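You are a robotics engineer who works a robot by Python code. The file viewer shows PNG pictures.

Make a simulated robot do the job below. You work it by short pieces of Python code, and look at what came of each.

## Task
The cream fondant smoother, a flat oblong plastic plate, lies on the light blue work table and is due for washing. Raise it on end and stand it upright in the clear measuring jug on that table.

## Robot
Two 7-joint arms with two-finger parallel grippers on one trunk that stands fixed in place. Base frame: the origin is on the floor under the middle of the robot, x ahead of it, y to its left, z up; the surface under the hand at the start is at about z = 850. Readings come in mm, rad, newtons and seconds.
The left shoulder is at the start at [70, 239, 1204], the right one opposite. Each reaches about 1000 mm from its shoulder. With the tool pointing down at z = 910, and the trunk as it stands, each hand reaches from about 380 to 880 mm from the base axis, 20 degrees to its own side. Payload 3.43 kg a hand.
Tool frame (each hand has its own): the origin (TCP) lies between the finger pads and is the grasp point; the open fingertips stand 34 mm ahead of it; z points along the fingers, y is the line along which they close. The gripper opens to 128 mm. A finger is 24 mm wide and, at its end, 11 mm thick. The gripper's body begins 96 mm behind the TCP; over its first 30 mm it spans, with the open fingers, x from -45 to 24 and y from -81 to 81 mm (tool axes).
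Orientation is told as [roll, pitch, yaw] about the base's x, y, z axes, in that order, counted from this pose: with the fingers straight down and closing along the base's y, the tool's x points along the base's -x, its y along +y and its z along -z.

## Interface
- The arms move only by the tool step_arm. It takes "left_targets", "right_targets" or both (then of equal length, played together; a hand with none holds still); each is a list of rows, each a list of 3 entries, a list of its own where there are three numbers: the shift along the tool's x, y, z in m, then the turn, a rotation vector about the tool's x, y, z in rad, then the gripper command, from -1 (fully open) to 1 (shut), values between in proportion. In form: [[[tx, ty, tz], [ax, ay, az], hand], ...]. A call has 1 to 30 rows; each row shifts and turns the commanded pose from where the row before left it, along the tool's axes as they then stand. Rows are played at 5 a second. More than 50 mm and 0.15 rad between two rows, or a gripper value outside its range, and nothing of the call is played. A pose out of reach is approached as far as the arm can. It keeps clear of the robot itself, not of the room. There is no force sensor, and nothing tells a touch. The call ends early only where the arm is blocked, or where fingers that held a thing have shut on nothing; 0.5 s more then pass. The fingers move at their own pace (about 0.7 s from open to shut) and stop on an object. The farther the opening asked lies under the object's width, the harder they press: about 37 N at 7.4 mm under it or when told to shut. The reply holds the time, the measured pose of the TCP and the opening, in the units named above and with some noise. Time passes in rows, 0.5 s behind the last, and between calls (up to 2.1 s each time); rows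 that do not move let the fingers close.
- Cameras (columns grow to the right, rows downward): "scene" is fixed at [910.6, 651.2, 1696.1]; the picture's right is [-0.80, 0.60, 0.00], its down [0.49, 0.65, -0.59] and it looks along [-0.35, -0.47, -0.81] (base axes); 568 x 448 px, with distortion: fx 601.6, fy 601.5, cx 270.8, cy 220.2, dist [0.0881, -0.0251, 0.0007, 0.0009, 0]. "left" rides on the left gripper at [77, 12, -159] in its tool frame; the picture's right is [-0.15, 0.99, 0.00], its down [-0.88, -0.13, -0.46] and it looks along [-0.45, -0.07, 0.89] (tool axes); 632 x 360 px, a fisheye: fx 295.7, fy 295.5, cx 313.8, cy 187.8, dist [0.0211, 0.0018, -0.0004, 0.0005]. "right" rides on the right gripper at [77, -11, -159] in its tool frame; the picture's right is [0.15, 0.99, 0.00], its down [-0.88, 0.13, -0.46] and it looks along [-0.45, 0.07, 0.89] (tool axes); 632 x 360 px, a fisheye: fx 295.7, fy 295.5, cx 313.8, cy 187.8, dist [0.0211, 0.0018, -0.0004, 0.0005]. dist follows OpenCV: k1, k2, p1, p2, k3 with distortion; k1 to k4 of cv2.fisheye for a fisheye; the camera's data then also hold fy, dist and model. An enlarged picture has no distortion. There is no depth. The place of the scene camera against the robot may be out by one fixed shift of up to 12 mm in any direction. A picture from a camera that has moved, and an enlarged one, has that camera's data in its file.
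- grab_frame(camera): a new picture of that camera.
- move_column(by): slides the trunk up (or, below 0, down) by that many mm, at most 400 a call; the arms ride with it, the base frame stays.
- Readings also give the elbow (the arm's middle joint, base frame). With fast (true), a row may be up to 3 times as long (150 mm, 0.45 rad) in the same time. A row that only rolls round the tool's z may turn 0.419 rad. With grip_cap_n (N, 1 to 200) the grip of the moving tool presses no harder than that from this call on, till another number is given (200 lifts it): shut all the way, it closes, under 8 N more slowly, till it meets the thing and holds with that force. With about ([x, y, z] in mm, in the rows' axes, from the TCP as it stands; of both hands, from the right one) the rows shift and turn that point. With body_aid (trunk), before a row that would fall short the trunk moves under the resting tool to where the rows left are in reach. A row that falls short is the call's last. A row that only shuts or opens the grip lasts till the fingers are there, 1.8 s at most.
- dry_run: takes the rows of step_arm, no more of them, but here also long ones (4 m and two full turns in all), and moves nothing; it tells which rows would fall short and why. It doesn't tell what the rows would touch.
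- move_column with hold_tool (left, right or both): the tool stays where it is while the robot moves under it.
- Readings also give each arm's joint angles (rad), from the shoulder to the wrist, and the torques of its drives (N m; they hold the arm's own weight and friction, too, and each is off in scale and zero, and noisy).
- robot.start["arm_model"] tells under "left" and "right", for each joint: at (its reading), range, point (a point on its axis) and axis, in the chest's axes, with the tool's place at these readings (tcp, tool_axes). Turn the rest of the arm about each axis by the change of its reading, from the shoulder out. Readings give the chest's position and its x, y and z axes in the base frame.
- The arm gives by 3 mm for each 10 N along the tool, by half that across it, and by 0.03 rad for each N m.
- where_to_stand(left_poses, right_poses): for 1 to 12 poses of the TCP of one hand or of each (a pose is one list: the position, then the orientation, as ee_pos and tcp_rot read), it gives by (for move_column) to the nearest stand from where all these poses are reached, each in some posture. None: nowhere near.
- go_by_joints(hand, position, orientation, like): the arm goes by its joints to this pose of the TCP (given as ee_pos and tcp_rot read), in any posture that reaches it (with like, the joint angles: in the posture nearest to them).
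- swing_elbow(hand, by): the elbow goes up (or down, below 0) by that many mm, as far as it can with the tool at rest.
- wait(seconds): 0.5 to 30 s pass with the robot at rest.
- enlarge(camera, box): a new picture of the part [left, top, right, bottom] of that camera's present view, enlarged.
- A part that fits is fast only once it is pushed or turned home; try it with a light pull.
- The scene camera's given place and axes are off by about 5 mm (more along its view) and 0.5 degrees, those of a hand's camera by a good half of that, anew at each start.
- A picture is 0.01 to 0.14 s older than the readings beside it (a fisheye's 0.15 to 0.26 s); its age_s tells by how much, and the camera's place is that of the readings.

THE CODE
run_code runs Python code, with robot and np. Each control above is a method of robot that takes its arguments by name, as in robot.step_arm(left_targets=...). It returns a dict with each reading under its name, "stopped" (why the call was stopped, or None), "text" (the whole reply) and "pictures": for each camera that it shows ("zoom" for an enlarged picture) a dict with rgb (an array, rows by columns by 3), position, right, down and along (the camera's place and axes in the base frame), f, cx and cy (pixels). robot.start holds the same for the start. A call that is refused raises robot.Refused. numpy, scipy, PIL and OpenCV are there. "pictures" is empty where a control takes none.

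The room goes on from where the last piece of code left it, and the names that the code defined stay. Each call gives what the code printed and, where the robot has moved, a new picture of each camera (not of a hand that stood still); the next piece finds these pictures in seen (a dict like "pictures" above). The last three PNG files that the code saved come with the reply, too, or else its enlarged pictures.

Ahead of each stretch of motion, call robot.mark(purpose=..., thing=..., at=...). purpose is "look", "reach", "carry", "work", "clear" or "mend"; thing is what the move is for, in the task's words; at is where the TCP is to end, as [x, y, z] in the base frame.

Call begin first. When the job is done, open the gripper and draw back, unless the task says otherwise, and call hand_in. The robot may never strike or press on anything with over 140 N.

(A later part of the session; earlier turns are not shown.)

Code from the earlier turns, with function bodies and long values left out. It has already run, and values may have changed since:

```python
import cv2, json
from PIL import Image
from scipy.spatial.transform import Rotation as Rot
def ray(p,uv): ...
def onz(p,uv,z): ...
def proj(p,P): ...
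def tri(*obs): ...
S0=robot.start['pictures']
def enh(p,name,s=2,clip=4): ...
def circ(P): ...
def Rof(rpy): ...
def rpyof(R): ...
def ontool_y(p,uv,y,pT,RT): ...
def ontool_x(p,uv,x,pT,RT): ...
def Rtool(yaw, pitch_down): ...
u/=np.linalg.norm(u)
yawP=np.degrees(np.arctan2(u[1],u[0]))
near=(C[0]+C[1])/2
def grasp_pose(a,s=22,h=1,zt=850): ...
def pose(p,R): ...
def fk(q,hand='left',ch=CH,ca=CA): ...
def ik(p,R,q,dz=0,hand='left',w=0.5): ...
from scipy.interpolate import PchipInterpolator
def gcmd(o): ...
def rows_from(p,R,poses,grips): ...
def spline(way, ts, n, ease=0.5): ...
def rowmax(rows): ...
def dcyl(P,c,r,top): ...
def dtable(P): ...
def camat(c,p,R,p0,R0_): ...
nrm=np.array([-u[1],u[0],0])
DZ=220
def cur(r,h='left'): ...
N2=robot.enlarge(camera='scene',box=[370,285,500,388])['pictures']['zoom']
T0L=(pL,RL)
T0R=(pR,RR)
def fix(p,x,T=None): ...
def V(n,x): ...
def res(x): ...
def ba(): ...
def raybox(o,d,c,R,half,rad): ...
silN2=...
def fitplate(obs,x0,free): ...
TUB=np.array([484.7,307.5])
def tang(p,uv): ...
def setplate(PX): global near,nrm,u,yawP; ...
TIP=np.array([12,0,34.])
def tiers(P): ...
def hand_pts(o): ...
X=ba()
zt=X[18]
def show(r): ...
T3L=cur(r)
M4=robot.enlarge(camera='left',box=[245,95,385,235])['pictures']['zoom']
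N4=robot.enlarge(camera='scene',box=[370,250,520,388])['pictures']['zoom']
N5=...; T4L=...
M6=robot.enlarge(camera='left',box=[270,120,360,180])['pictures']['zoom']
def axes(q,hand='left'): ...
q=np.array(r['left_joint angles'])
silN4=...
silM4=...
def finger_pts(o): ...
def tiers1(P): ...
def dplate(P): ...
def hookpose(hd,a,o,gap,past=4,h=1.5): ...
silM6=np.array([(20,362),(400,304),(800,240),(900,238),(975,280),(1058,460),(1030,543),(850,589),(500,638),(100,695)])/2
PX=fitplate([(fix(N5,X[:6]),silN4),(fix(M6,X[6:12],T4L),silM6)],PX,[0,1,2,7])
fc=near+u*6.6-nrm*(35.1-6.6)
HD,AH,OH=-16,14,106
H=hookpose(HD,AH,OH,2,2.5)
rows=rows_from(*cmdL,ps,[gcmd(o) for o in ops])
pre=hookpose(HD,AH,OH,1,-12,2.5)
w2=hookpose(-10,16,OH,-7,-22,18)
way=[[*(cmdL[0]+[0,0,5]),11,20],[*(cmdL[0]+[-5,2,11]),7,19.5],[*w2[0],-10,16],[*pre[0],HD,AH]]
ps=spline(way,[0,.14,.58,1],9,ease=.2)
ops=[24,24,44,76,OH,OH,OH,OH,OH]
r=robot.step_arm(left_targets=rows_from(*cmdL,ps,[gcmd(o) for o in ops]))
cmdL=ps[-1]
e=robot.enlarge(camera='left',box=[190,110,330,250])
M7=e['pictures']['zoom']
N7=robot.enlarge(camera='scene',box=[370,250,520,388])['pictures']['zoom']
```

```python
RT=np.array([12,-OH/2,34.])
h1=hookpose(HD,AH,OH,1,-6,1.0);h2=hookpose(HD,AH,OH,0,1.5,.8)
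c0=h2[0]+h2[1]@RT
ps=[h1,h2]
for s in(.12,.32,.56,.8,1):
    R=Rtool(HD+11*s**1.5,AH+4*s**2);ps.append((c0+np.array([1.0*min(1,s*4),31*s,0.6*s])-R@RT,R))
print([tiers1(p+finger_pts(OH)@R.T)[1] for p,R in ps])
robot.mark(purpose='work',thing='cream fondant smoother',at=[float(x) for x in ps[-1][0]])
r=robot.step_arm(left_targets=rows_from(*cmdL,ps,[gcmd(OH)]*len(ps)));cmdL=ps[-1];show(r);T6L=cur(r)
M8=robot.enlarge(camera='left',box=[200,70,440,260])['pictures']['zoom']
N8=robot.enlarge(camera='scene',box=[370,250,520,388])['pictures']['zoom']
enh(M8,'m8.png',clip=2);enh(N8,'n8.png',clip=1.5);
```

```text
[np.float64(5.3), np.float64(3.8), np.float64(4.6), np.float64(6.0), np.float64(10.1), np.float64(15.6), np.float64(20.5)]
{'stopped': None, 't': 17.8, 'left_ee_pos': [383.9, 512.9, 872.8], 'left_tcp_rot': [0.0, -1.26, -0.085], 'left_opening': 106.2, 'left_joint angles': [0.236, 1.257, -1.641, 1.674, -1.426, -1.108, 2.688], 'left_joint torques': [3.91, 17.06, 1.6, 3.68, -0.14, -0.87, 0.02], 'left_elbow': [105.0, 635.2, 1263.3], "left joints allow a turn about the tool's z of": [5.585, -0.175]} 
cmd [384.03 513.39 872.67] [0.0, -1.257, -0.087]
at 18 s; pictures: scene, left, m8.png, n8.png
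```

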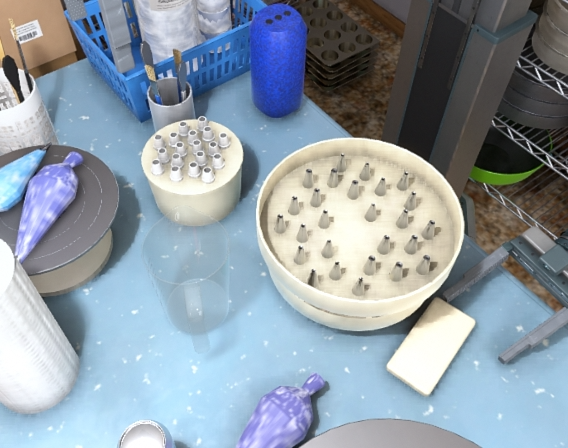

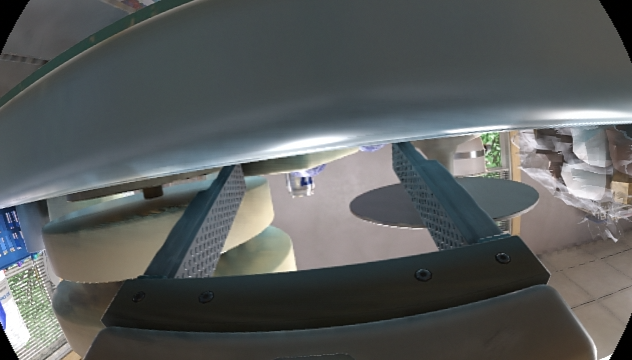

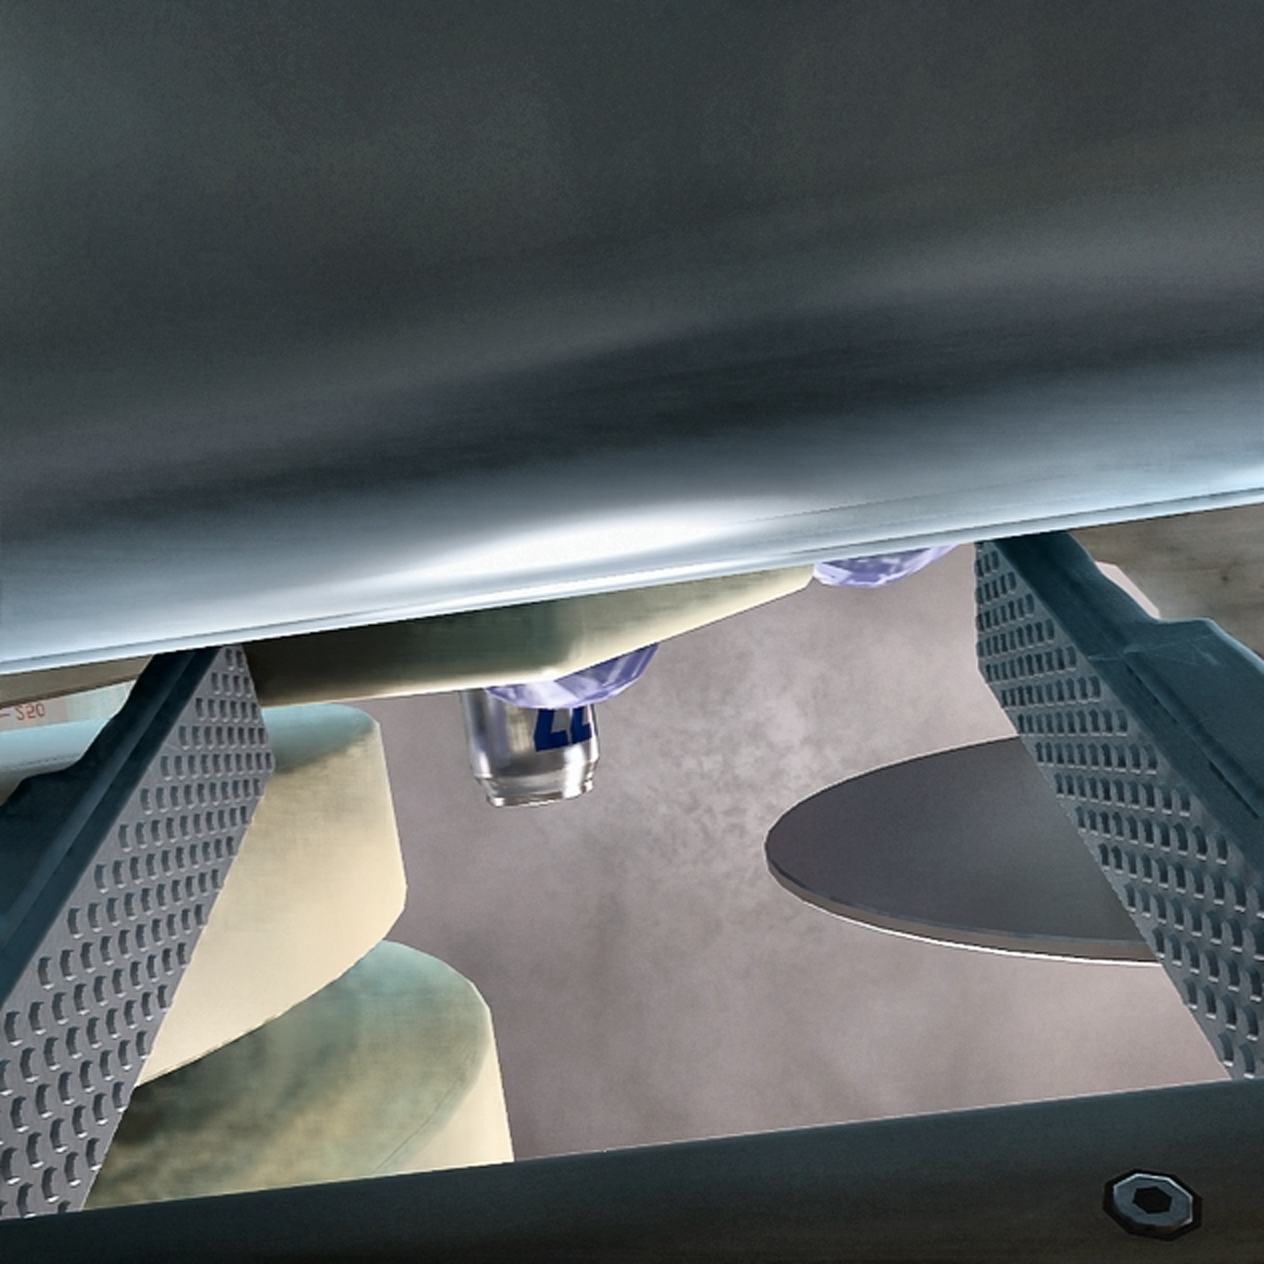

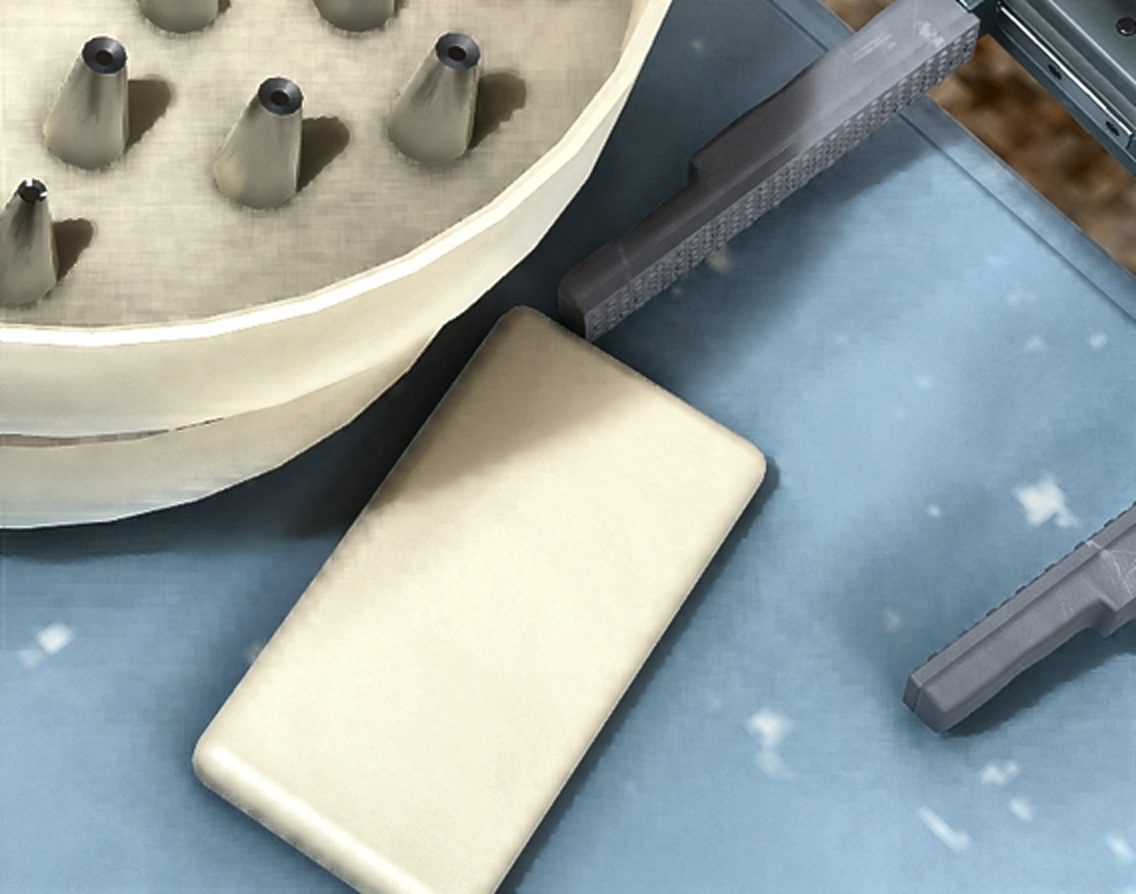

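```python
N9=robot.enlarge(camera='scene',box=[365,290,500,400])['pictures']['zoom']
silN8=np.array([(524,306),(550,318),(660,388),(745,440),(766,466),(745,514),(620,706),(500,887),(355,888),(280,838),(215,793),(192,762),(210,724),(350,525),(495,325)])/2
PXo=PX.copy();PX[7]=zt
PX=fitplate([(fix(N8,X[:6]),silN8)],PX,[0,1,2]);print('moved',(PX[:2]-PXo[:2])@u[:2],(PX[:2]-PXo[:2])@nrm[:2]);setplate(PX)
d=np.r_[TUB,0]-near;print('tub s',d@u,'lateral to right edge',-d@nrm-35.1)
t=T6L[0]+T6L[1]@RT-near;print('tip s,lat',t@u,t@nrm+35.1,t[2])
print(proj(fix(N8,X[:6]),[T6L[0]+T6L[1]@np.array([x,y,33.3]) for y in(-53.8,53.8) for x in(11.6,-11.6)])*2)
enh(N9,'n9.png',clip=1.5);
```

```text
[480.89 491.95  14.73 150.68  70.16  16.25   6.66 849.35] rms 0.27
moved 17.704157068831876 7.799515744245104
tub s 32.13643362305128 lateral to right edge 144.26399924469004
tip s,lat -3.8795158489658763 20.455350240427585 1.6251451854809602
[[588.59 347.45]
 [587.99 316.69]
 [905.27 699.44]
 [911.81 674.79]]
at 18 s; pictures: n9.png
```

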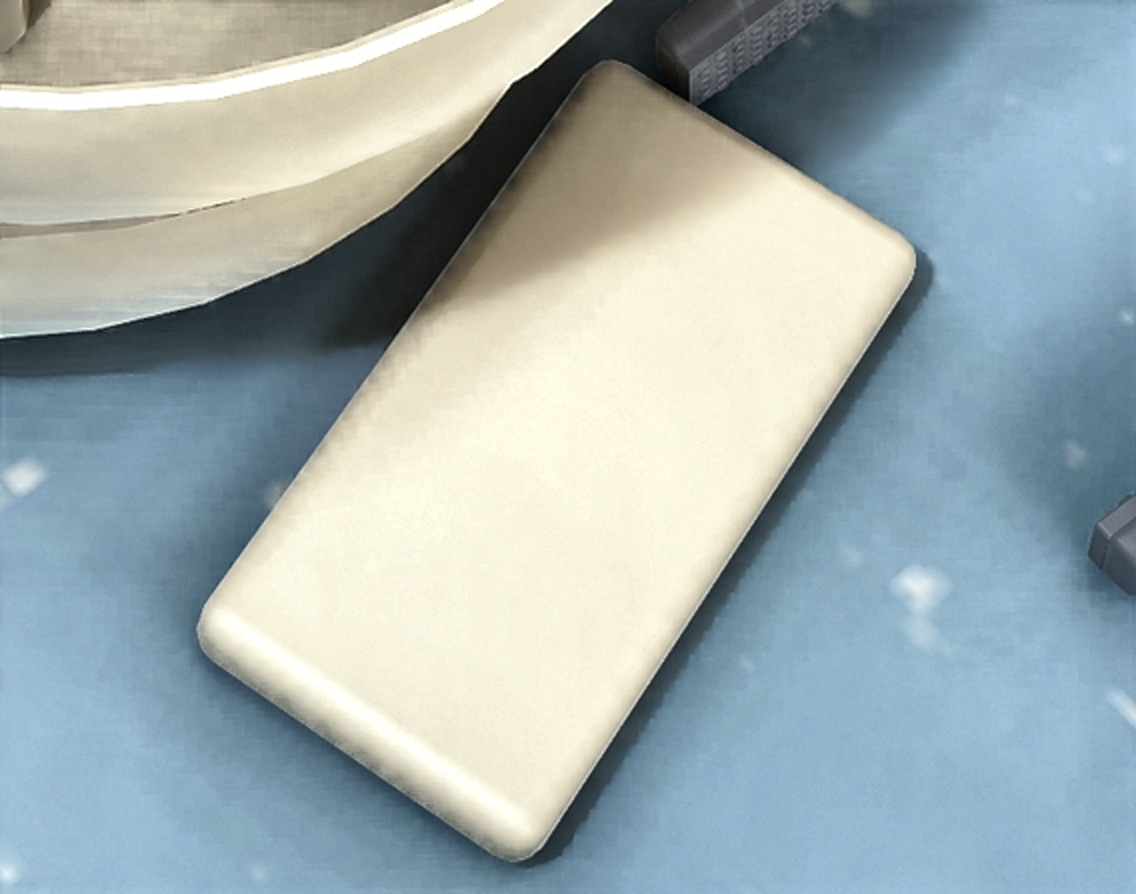

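```python
def dplate(P):
    Rz=Rot.from_euler('z',PX[2],degrees=True).as_matrix();q=np.abs((P-[PX[0],PX[1],zt+8.1])@Rz)-PX[3:6]/2
    return (np.linalg.norm(np.maximum(q,0),axis=1)+np.minimum(q.max(1),0)).min()
def hookpose(hd,a,o,gap,past,h):
    R=Rtool(hd,a);f=np.array([np.cos(np.radians(hd)),np.sin(np.radians(hd)),0]);l=R[:,1]
    c=near-nrm*35.1-l*gap+f*past;c[2]=zt+h
    return c-R@np.array([12,-o/2,34]),R
for hd in(0,-5,-10):
  for a_ in(12,14,18):
    p,R=hookpose(hd,a_,OH,3.5,6,1.2);P=p+np.r_[finger_pts(OH),hand_pts(OH)]@R.T
    print(hd,a_,p,tiers1(P),round(dplate(P),1),round(dtable(p+hand_pts(OH)[-50:]@R.T)))
ps=[hookpose(-5,16.5,OH,-15,-14,1.3),hookpose(-5,14.5,OH,-5,-11.5,1.2),hookpose(-5,13,OH,3.5,-7.5,1),hookpose(-5,13,OH,4,0,.9),hookpose(-5,13,OH,2.5,6.5,.9)]
for p,R in ps:
    P=p+np.r_[finger_pts(OH),hand_pts(OH)]@R.T;print(p,tiers1(P),round(dplate(P),1))
```

```text
0 12 [392.19 488.36 869.36] [26.9  2.1 68.1] 3.5 16
0 14 [392.86 488.36 870.42] [26.6  1.6 64.6] 3.5 20
0 18 [394.32 488.36 872.47] [25.9  0.7 56.6] 3.5 29
-5 12 [396.6  490.33 869.36] [26.7  2.5 69.3] 3.5 16
-5 14 [397.27 490.27 870.42] [26.3  1.9 66.9] 3.5 20
-5 18 [398.72 490.14 872.47] [25.4  1.  61.7] 3.5 29
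-10 12 [401.16 491.91 869.36] [26.6  2.7 70.3] 3.5 15
-10 14 [401.82 491.79 870.42] [26.1  2.3 68.1] 3.5 16
-10 18 [403.26 491.53 872.47] [25.1  1.4 63.4] 3.5 20
[379.85 510.36 871.81] [52.1 19.8 73.5] 4.0
[380.75 500.25 870.68] [42.9 11.2 72.2] 5.5
[383.48 491.47 869.69] [34.   5.3 71.3] 5.4
[390.91 490.32 869.59] [29.3  3.6 69.6] 4.0
[397.51 491.25 869.59] [27.1  2.7 68.5] 2.5
at 18 s; pictures: none, as the robot has not moved
```

```python
robot.mark(purpose='mend',thing='cream fondant smoother',at=[float(x) for x in ps[-1][0]])
r=robot.step_arm(left_targets=rows_from(*cmdL,ps,[gcmd(OH)]*len(ps)));cmdL=ps[-1];show(r);T7L=cur(r)
N10=robot.enlarge(camera='scene',box=[365,290,500,400])['pictures']['zoom'];enh(N10,'n10.png',clip=1.5)
t=T7L[0]+T7L[1]@RT-near;print('tip s,lat',t@u,t@nrm+35.1,t[2])
```

```text
{'stopped': None, 't': 19.3, 'left_ee_pos': [397.7, 490.3, 869.7], 'left_tcp_rot': [-0.002, -1.341, -0.086], 'left_opening': 106.2, 'left_joint angles': [0.223, 1.189, -1.618, 1.637, -1.452, -1.175, 2.67], 'left_joint torques': [3.91, 15.87, 1.72, 3.76, -0.13, -0.88, 0.11], 'left_elbow': [108.4, 626.6, 1240.0], "left joints allow a turn about the tool's z of": [5.585, -0.175]} 
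cmd [397.51 491.25 869.59] [0.0, -1.344, -0.087]
tip s,lat 5.117283623138734 -5.510736407819358 0.9431174380109724
at 19 s; pictures: scene, left, n10.png
```

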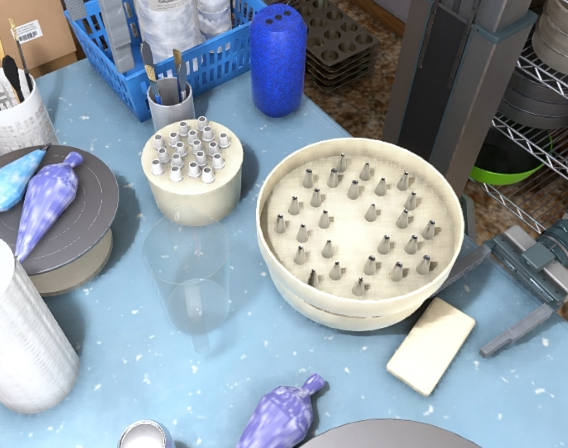

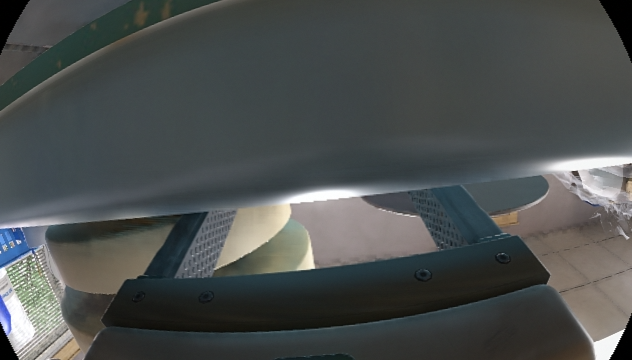

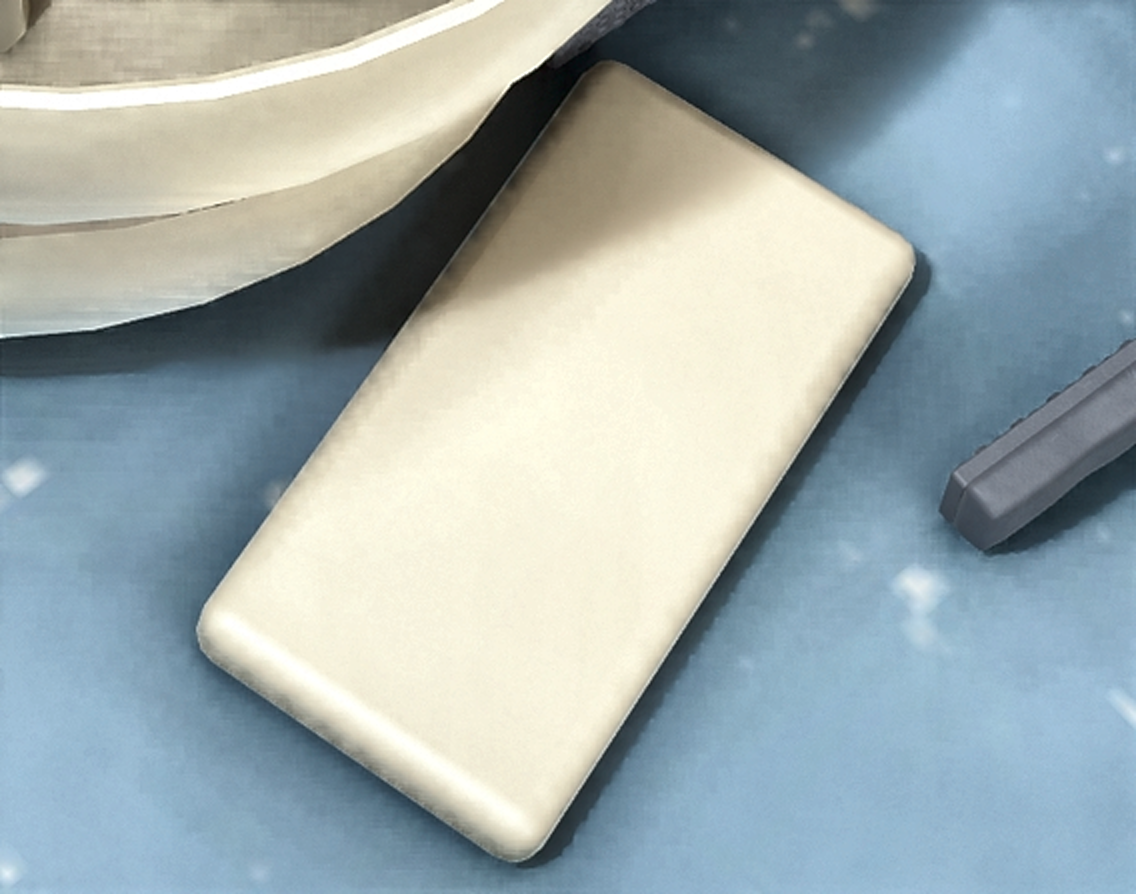

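```python
c0=cmdL[0]+cmdL[1]@RT;ps=[]
for s in(.12,.32,.56,.8,1):
    R=Rtool(-5+6*s**1.5,13+5*s**2);ps.append((c0+np.array([-4*s,31*s,0.4*s])-R@RT,R))
robot.mark(purpose='work',thing='cream fondant smoother',at=[float(x) for x in ps[-1][0]])
r=robot.step_arm(left_targets=rows_from(*cmdL,ps,[gcmd(OH)]*len(ps)));cmdL=ps[-1];show(r);T8L=cur(r)
N11=robot.enlarge(camera='scene',box=[370,290,505,402])['pictures']['zoom'];enh(N11,'n11.png',clip=1.5);
```

```text
{'stopped': None, 't': 20.8, 'left_ee_pos': [390.2, 515.8, 872.1], 'left_tcp_rot': [-0.008, -1.259, 0.019], 'left_opening': 106.2, 'left_joint angles': [0.211, 1.241, -1.597, 1.703, -1.314, -1.143, 2.625], 'left_joint torques': [3.37, 16.82, 1.78, 4.25, -0.13, -0.82, 0.04], 'left_elbow': [104.5, 633.4, 1255.3], "left joints allow a turn about the tool's z of": [5.585, -0.349]} 
cmd [389.66 519.29 872.57] [0.0, -1.257, 0.017]
at 21 s; pictures: scene, left, n11.png
```

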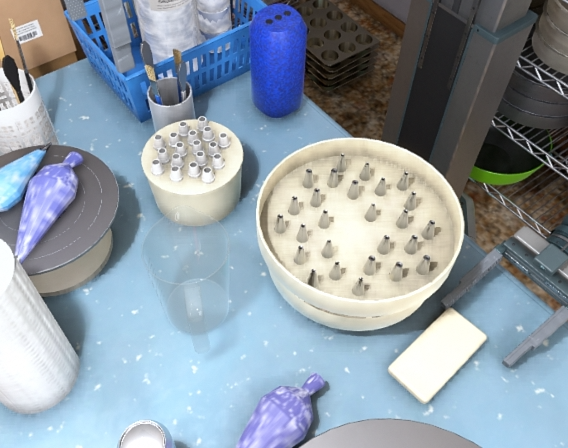

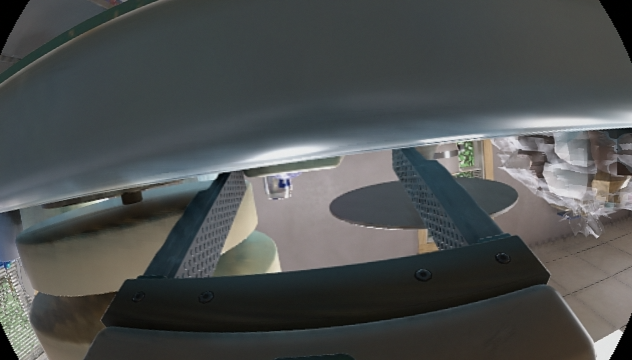

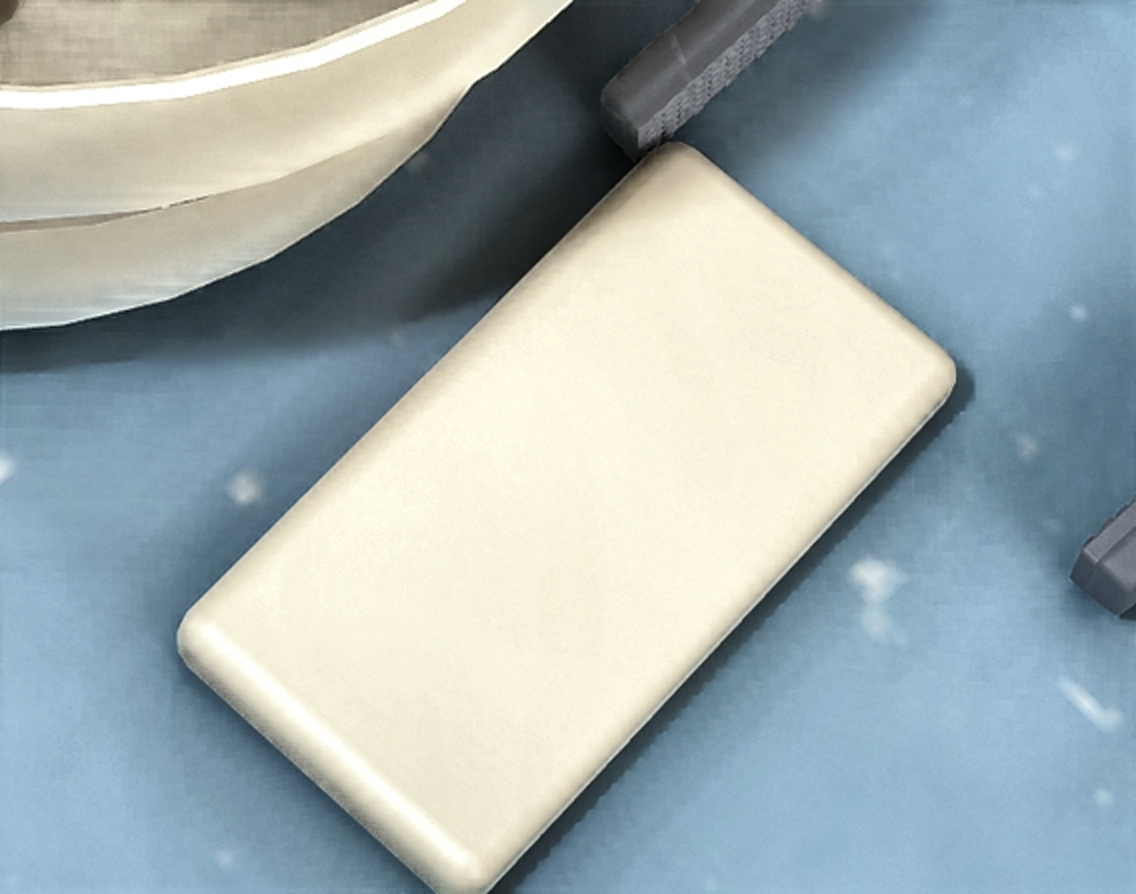

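```python
silN11=np.array([(672,141),(700,153),(820,249),(940,345),(956,375),(940,409),(720,646),(500,882),(420,879),(300,770),(200,676),(177,642),(195,606),(420,380),(640,160)])/2
PX=fitplate([(fix(N11,X[:6]),silN11)],PX,[0,1,2]);setplate(PX)
d=np.r_[TUB,0]-near;print('tub s',d@u,'lateral to right edge',-d@nrm-35.1)
def pose_from_cam(p,c='left'):
    T0=T0L if c=='left' else T0R
    A0=np.stack([S0[c][k] for k in('right','down','along')],1);A=np.stack([p[k] for k in('right','down','along')],1)
    M=Rot.from_matrix(A@np.linalg.inv(A0)).as_matrix()
    return p['position']-M@(S0[c]['position']-T0[0]),M@T0[1]
T=pose_from_cam(robot.grab_frame(camera='left')['pictures']['left']);print(T[0],rpyof(T[1]).round(3).tolist())
t=T[0]+T[1]@RT-near;print('tip s,lat',t@u,t@nrm+35.1,t[2])
R=Rtool(yawP,18)
for o in(70,78,84):
    p=near+u*19+[0,0,1.3]-R@TIP;P=p+np.r_[finger_pts(o),hand_pts(o)]@R.T;print(o,p,tiers1(P),dtable(p+hand_pts(o)[-50:]@R.T))
```

```text
[484.01 507.08   6.3  150.68  70.16  16.25   6.66 849.35] rms 0.14
tub s 54.12753095376323 lateral to right edge 163.35342340155944
[388.91 517.78 872.27] [-0.007, -1.258, 0.021]
tip s,lat 5.458555947013736 0.6398048161314804 1.136517692647999
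70 [399.56 497.76 872.57] [52.  19.7 46.5] 29.41152690377237
78 [399.56 497.76 872.57] [48.  16.  46.5] 29.41152690377237
84 [399.56 497.76 872.57] [45.1 13.3 46.5] 29.41152690377237
at 21 s; pictures: none, as the robot has not moved
```

```python
ps=[];ops=[101,92,84,79]
for hd,s,l in((3,7,12.5),(5,10,6.5),(6.2,14,2),(yawP,17,0)):
    R=Rtool(hd,18);ps.append((near+u*s+nrm*l+[0,0,1.4]-R@TIP,R))
G=ps[-1]
print([(tiers1(p+finger_pts(o+8)@R.T)[1],dplate(p+finger_pts(o)@R.T).round(1)) for (p,R),o in zip(ps,ops)])
robot.mark(purpose='reach',thing='cream fondant smoother',at=[float(x) for x in G[0]])
r=robot.step_arm(left_targets=rows_from(*cmdL,ps+[G,G],[gcmd(o) for o in ops]+[gcmd(74),1]));cmdL=G;show(r);T9L=cur(r)
N12=robot.enlarge(camera='scene',box=[370,290,505,402])['pictures']['zoom'];enh(N12,'n12.png',clip=1.5);
```

```text
[(np.float64(16.4), np.float64(2.6)), (np.float64(13.9), np.float64(4.2)), (np.float64(12.4), np.float64(4.9)), (np.float64(12.3), np.float64(4.4))]
{'stopped': None, 't': 23.1, 'left_ee_pos': [397.9, 498.1, 873.4], 'left_tcp_rot': [0.0, -1.259, 0.108], 'left_opening': 68.6, 'left_joint angles': [0.204, 1.197, -1.564, 1.772, -1.182, -1.201, 2.498], 'left_joint torques': [3.64, 15.09, 1.68, 4.7, -0.32, -0.78, 0.1], 'left_elbow': [112.3, 629.6, 1239.9], "left joints allow a turn about the tool's z of": [5.585, -0.524]} 
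cmd [397.57 497.54 872.67] [0.0, -1.257, 0.11]
at 23 s; pictures: scene, left, n12.png
```

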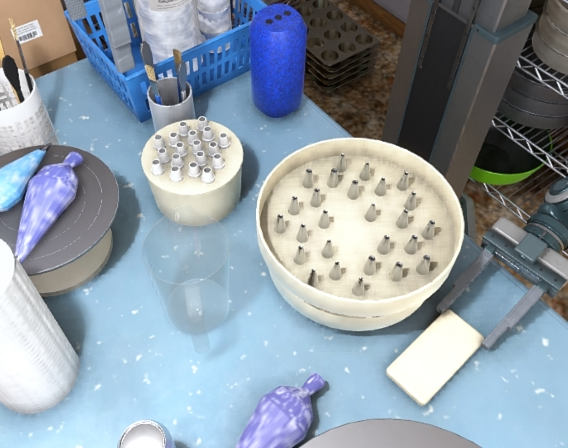

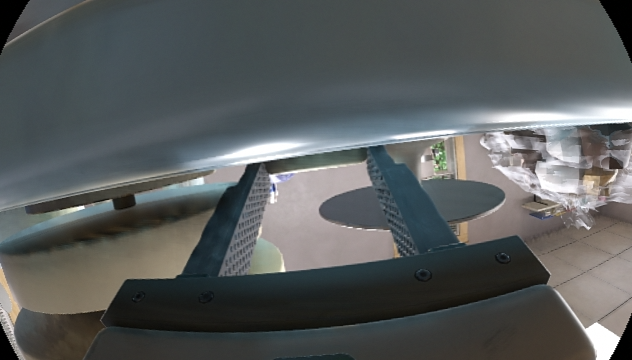

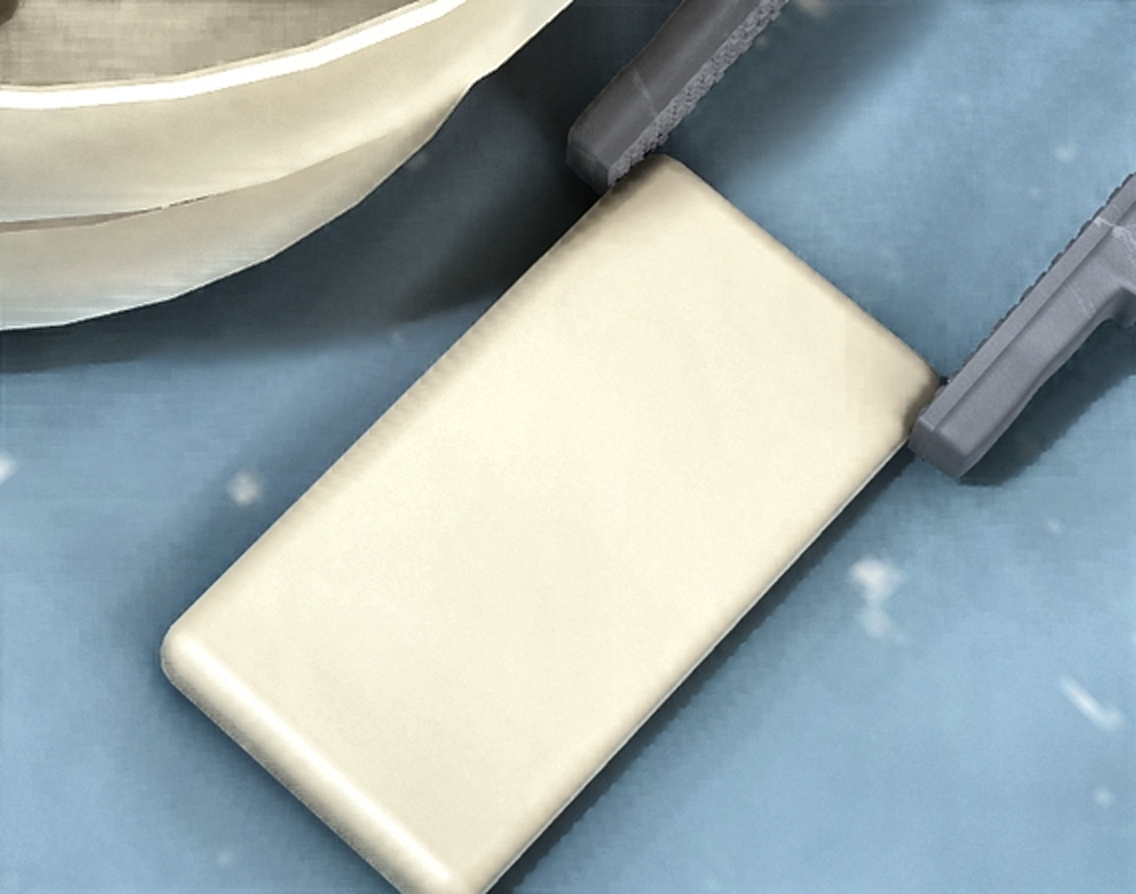

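```python
silN12=silN11+np.array([-16,13.5])/2
PX=fitplate([(fix(N12,X[:6]),silN12[[0,1,2,6,7,8,9,10,11,12,13]])],PX,[0,1,2]);setplate(PX)
Rz=Rot.from_euler('z',PX[2],degrees=True).as_matrix()
plC=T9L[1].T@(np.array([PX[0],PX[1],zt+8.1])-T9L[0]);plR=T9L[1].T@Rz
plT=plC+np.array([[s,w,h] for s in np.linspace(-75.3,75.3,11) for w in(-35,0,35) for h in(-8,8)])@plR.T
jug=np.array([725.2,224.1,0]);HJ=68;ej=np.array([np.cos(np.radians(HJ)),np.sin(np.radians(HJ)),0])
RJ=Rtool(HJ,108);top=jug-15*ej+[0,0,1184]-RJ@TIP
way2=[[*G[0],yawP,18],[*(G[0]+[0,14,50]),yawP+2,20],[435,522,1060,18,46],[560,440,1204,42,82],[*top,HJ,108]]
ps2=spline(way2,[0,.11,.36,.68,1],24)
q=np.array(r['left_joint angles'])
for p,R in ps2:
    P=p+np.r_[hand_pts(70),plT]@R.T;q,e=ik(p,R,q,DZ)
    print(p,tiers1(P)[1:],round(dtable(P)),round(dcyl(P,jug[:2],110,1020)),round(dcyl(P,np.array([769,705]),195,990)),round(e,1),q)
rows=rows_from(*cmdL,ps2,[1]*len(ps2));print(rowmax(rows),robot.dry_run(left_targets=rows)['text'])
robot.mark(purpose='carry',thing='cream fondant smoother',at=[float(x) for x in top])
r=robot.step_arm(left_targets=rows[:5]);cmdL=ps2[4];show(r);T=cur(r)
def overlay(p,T,name,extra=None,s=2):
    im=enh(p,None,s,1.5).copy();c=T[0]+T[1]@plC;R=T[1]@plR
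    cs=np.array([[a,b_,h] for a in(-1,1) for b_ in(-1,1) for h in(-1,1)]);uv=proj(p,c+(cs*PX[3:6]/2)@R.T)*s
    for i in range(8):
        for j in range(i):
            if np.abs(cs[i]-cs[j]).sum()==2:cv2.line(im,tuple(int(v) for v in uv[i]),tuple(int(v) for v in uv[j]),(255,0,0),1,cv2.LINE_AA)
    if extra is not None:
        for w in proj(p,extra)*s:cv2.circle(im,(int(w[0]),int(w[1])),2,(255,0,255),-1)
    Image.fromarray(im).save(name)
M13=robot.enlarge(camera='left',box=[230,60,400,230])['pictures']['zoom'];T=pose_from_cam(M13)
overlay(fix(M13,X[6:12],T),T,'m13.png')
```

```text
[488.29 507.23   6.31 150.68  70.16  16.25   6.66 849.35] rms 0.18
[397.57 501.07 882.56] [22.8 43.4] 8 195 64 0.0 [ 0.21  1.22 -1.56  1.79 -1.17 -1.19  2.49]
[397.57 505.06 894.59] [26.9 40.6] 19 200 61 0.0 [ 0.21  1.25 -1.56  1.83 -1.15 -1.19  2.48]
[397.57 509.   909.  ] [31.  36.8] 31 205 59 0.0 [ 0.22  1.28 -1.55  1.88 -1.12 -1.18  2.46]
[397.61 512.   926.06] [34.4 26.5] 45 209 57 0.0 [ 0.23  1.32 -1.55  1.94 -1.08 -1.17  2.43]
[399.42 514.53 946.44] [37.8 22.8] 59 214 54 0.0 [ 0.25  1.38 -1.54  2.02 -1.   -1.15  2.38]
[403.98 517.02 970.05] [44.9 22.7] 72 218 50 0.0 [ 0.29  1.44 -1.51  2.11 -0.87 -1.09  2.3 ]
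[411.15 519.26 996.16] [60.8 23.6] 83 222 45 0.0 [ 0.35  1.51 -1.47  2.21 -0.66 -1.02  2.18]
[ 420.47  521.   1023.57] [78.9 25. ] 95 226 42 0.0 [ 0.42  1.58 -1.4   2.29 -0.38 -0.96  2.02]
[ 431.11  521.92 1050.77] [94.  32.9] 106 229 40 0.0 [ 0.48  1.62 -1.31  2.34 -0.04 -0.93  1.82]
[ 443.16  520.64 1077.65] [107.7  49.7] 120 230 39 0.0 [ 0.56  1.63 -1.2   2.35  0.3  -0.98  1.63]
[ 459.63  513.54 1107.91] [119.5  60.2] 137 225 41 0.0 [ 0.66  1.59 -1.09  2.34  0.64 -1.11  1.46]
[ 479.83  501.34 1138.82] [127.3  68.7] 156 213 50 0.0 [ 0.78  1.5  -1.    2.29  0.91 -1.32  1.36]
[ 502.55  485.36 1166.93] [132.5  72.9] 173 195 65 0.0 [ 0.91  1.38 -0.94  2.21  1.1  -1.53  1.34]
[ 526.43  467.1  1188.9 ] [136.3  71.1] 187 174 80 0.0 [ 1.02  1.25 -0.92  2.09  1.21 -1.7   1.36]
[ 550.14  448.07 1201.81] [136.6  66.9] 194 150 92 0.0 [ 1.09  1.14 -0.92  1.97  1.29 -1.81  1.41]
[ 572.9   428.65 1205.39] [132.4  60.8] 193 123 101 0.0 [ 1.13  1.05 -0.92  1.85  1.34 -1.87  1.45]
[ 595.72  405.45 1207.49] [127.   52.9] 192 91 115 0.0 [ 1.17  0.96 -0.92  1.74  1.37 -1.91  1.51]
[ 618.35  379.38 1209.17] [122.1  46.4] 192 58 135 0.0 [ 1.19  0.88 -0.93  1.63  1.4  -1.93  1.56]
[ 640.36  351.84 1210.46] [120.8  45.9] 193 28 159 0.0 [ 1.22  0.8  -0.93  1.53  1.41 -1.93  1.61]
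[ 661.31  324.13 1211.4 ] [121.6  46.6] 193 23 186 0.0 [ 1.24  0.72 -0.92  1.43  1.43 -1.93  1.65]
[ 680.83  297.34 1212.02] [124.2  48.5] 194 24 213 0.0 [ 1.26  0.65 -0.92  1.34  1.43 -1.92  1.69]
[ 698.58  272.38 1212.4 ] [129.8  55.6] 195 25 240 0.0 [ 1.27  0.59 -0.92  1.26  1.43 -1.9   1.72]
[ 714.31  249.93 1212.58] [138.5  68.4] 196 26 264 0.0 [ 1.29  0.53 -0.92  1.18  1.43 -1.89  1.74]
[ 727.79  230.52 1212.63] [149.3  84. ] 196 26 286 0.0 [ 1.3   0.48 -0.92  1.11  1.43 -1.87  1.75]
(np.float64(39.51400475478942), np.float64(0.13320153971664808)) every row is in reach
{'stopped': None, 't': 24.8, 'left_ee_pos': [399.8, 514.0, 947.5], 'left_tcp_rot': [-0.001, -1.185, 0.166], 'left_opening': 68.6, 'left_joint angles': [0.265, 1.379, -1.553, 2.028, -1.005, -1.162, 2.379], 'left_joint torques': [4.11, 16.45, 2.47, 5.91, -0.41, -0.82, 0.01], 'left_elbow': [99.2, 656.4, 1314.7], "left joints allow a turn about the tool's z of": [5.411, -0.524]} 
cmd [399.42 514.53 946.44] [0.0, -1.179, 0.167]
at 25 s; pictures: scene, left, m13.png
```

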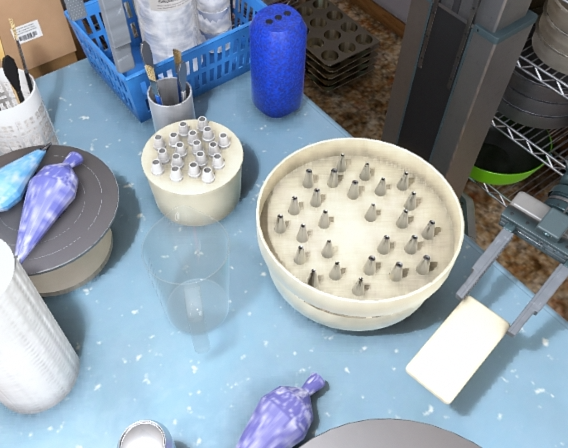

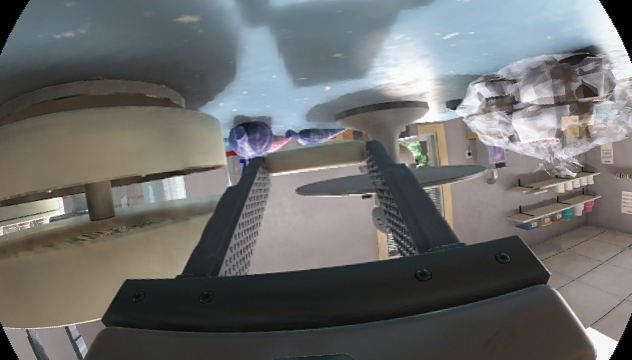

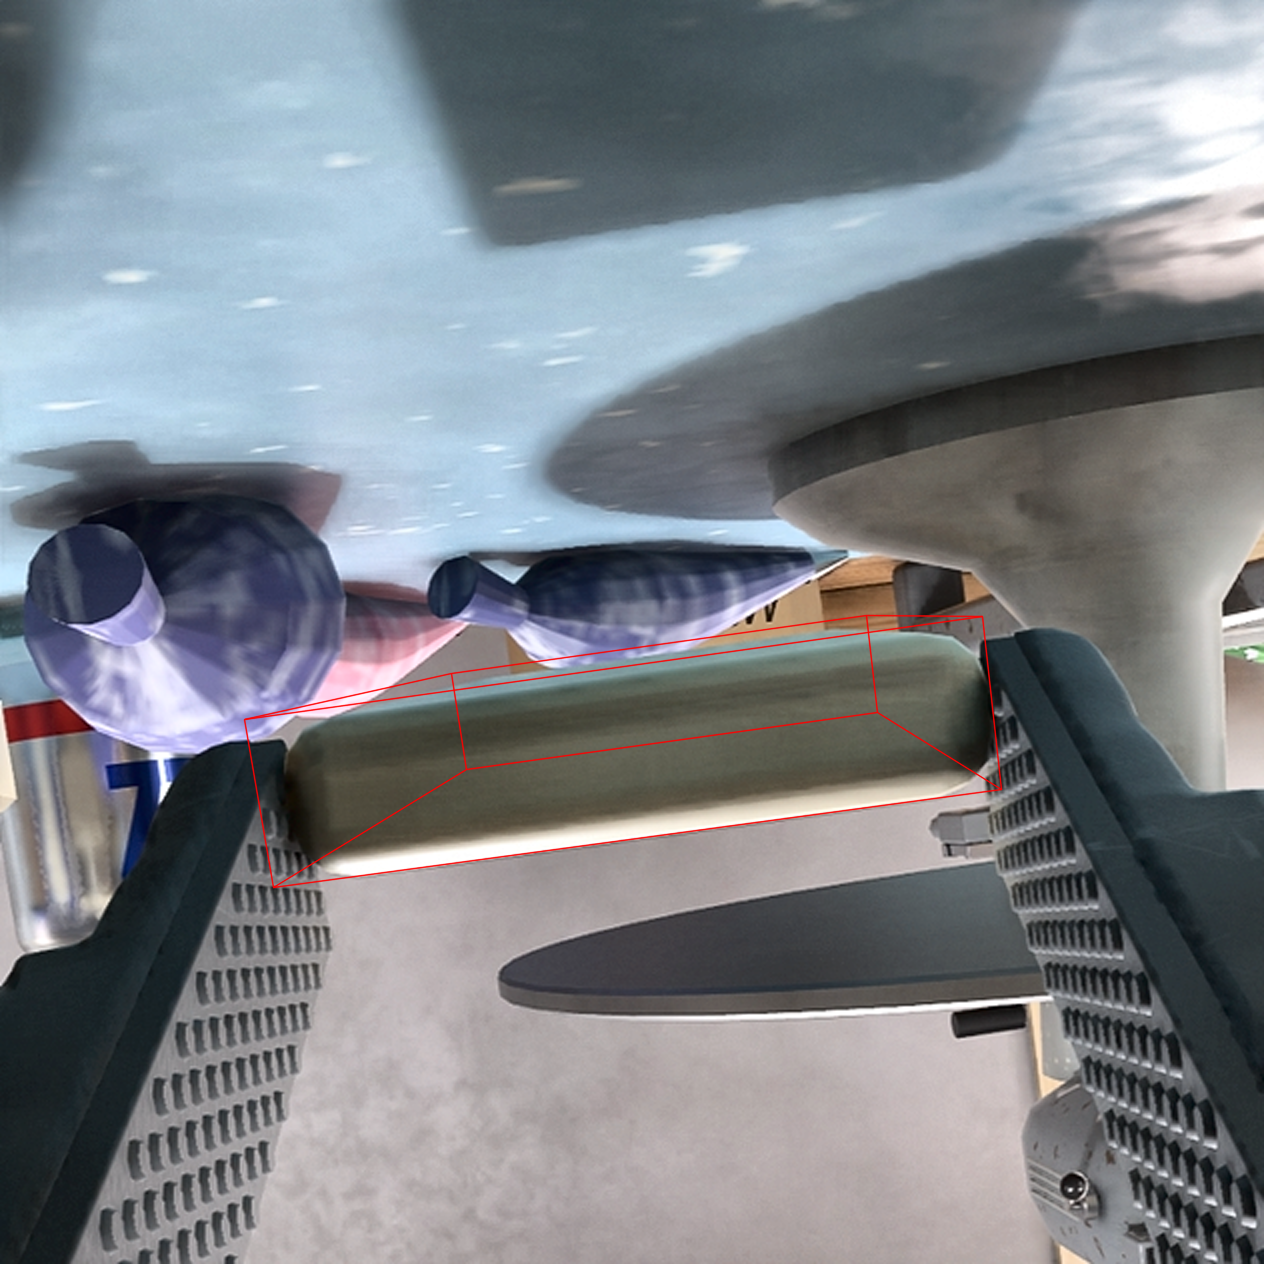

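```python
f2=PchipInterpolator([0,.11,.36,.68,1],np.array(way2,float))
s5=.5*5/24+.5*(1-np.cos(np.pi*5/24))/2
k=np.arange(1,22)/21;k=.35*k+.65*(1-np.cos(np.pi*k))/2
ps=[(w[:3],Rtool(w[3],w[4])) for w in f2(s5+(1-s5)*k)]
rows=rows_from(*cmdL,ps,[1]*len(ps));print(rowmax(rows))
robot.mark(purpose='carry',thing='cream fondant smoother',at=[float(x) for x in top])
r=robot.step_arm(left_targets=rows);cmdL=ps[-1];show(r)
th=np.linspace(0,2*np.pi,48,endpoint=False)
def jugpts(c=None):
    c=jug if c is None else c
    return np.r_[np.c_[c[0]+59.9*np.cos(th),c[1]+59.9*np.sin(th),0*th+1018.5],np.c_[c[0]+47.5*np.cos(th),c[1]+47.5*np.sin(th),0*th+853]]
M14=robot.enlarge(camera='left',box=[240,65,400,225])['pictures']['zoom'];T14=pose_from_cam(M14)
N14=robot.enlarge(camera='scene',box=[60,90,300,360])['pictures']['zoom']
K14=robot.enlarge(camera='right',box=[425,100,585,260])['pictures']['zoom'];TK=pose_from_cam(K14,'right')
overlay(fix(M14,X[6:12],T14),T14,'m14.png',jugpts());overlay(fix(N14,X[:6]),T14,'n14.png',jugpts());overlay(fix(K14,X[12:18],TK),T14,'k14.png',jugpts())
```

```text
(np.float64(40.40345174275752), np.float64(0.1360447506939699))
{'stopped': None, 't': 29.9, 'left_ee_pos': [728.9, 230.5, 1213.0], 'left_tcp_rot': [-0.004, 0.312, 1.185], 'left_opening': 68.6, 'left_joint angles': [1.403, 0.55, -1.157, 1.145, 1.611, -1.737, 1.78], 'left_joint torques': [23.93, 1.26, 5.44, 3.25, 0.48, -0.12, 0.03], 'left_elbow': [448.6, 437.7, 1373.9], "left joints allow a turn about the tool's z of": [4.712, -1.222]} 
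cmd [ 727.79  230.52 1212.63] [0.0, 0.314, 1.187]
at 30 s; pictures: scene, left, m14.png, n14.png, k14.png
```

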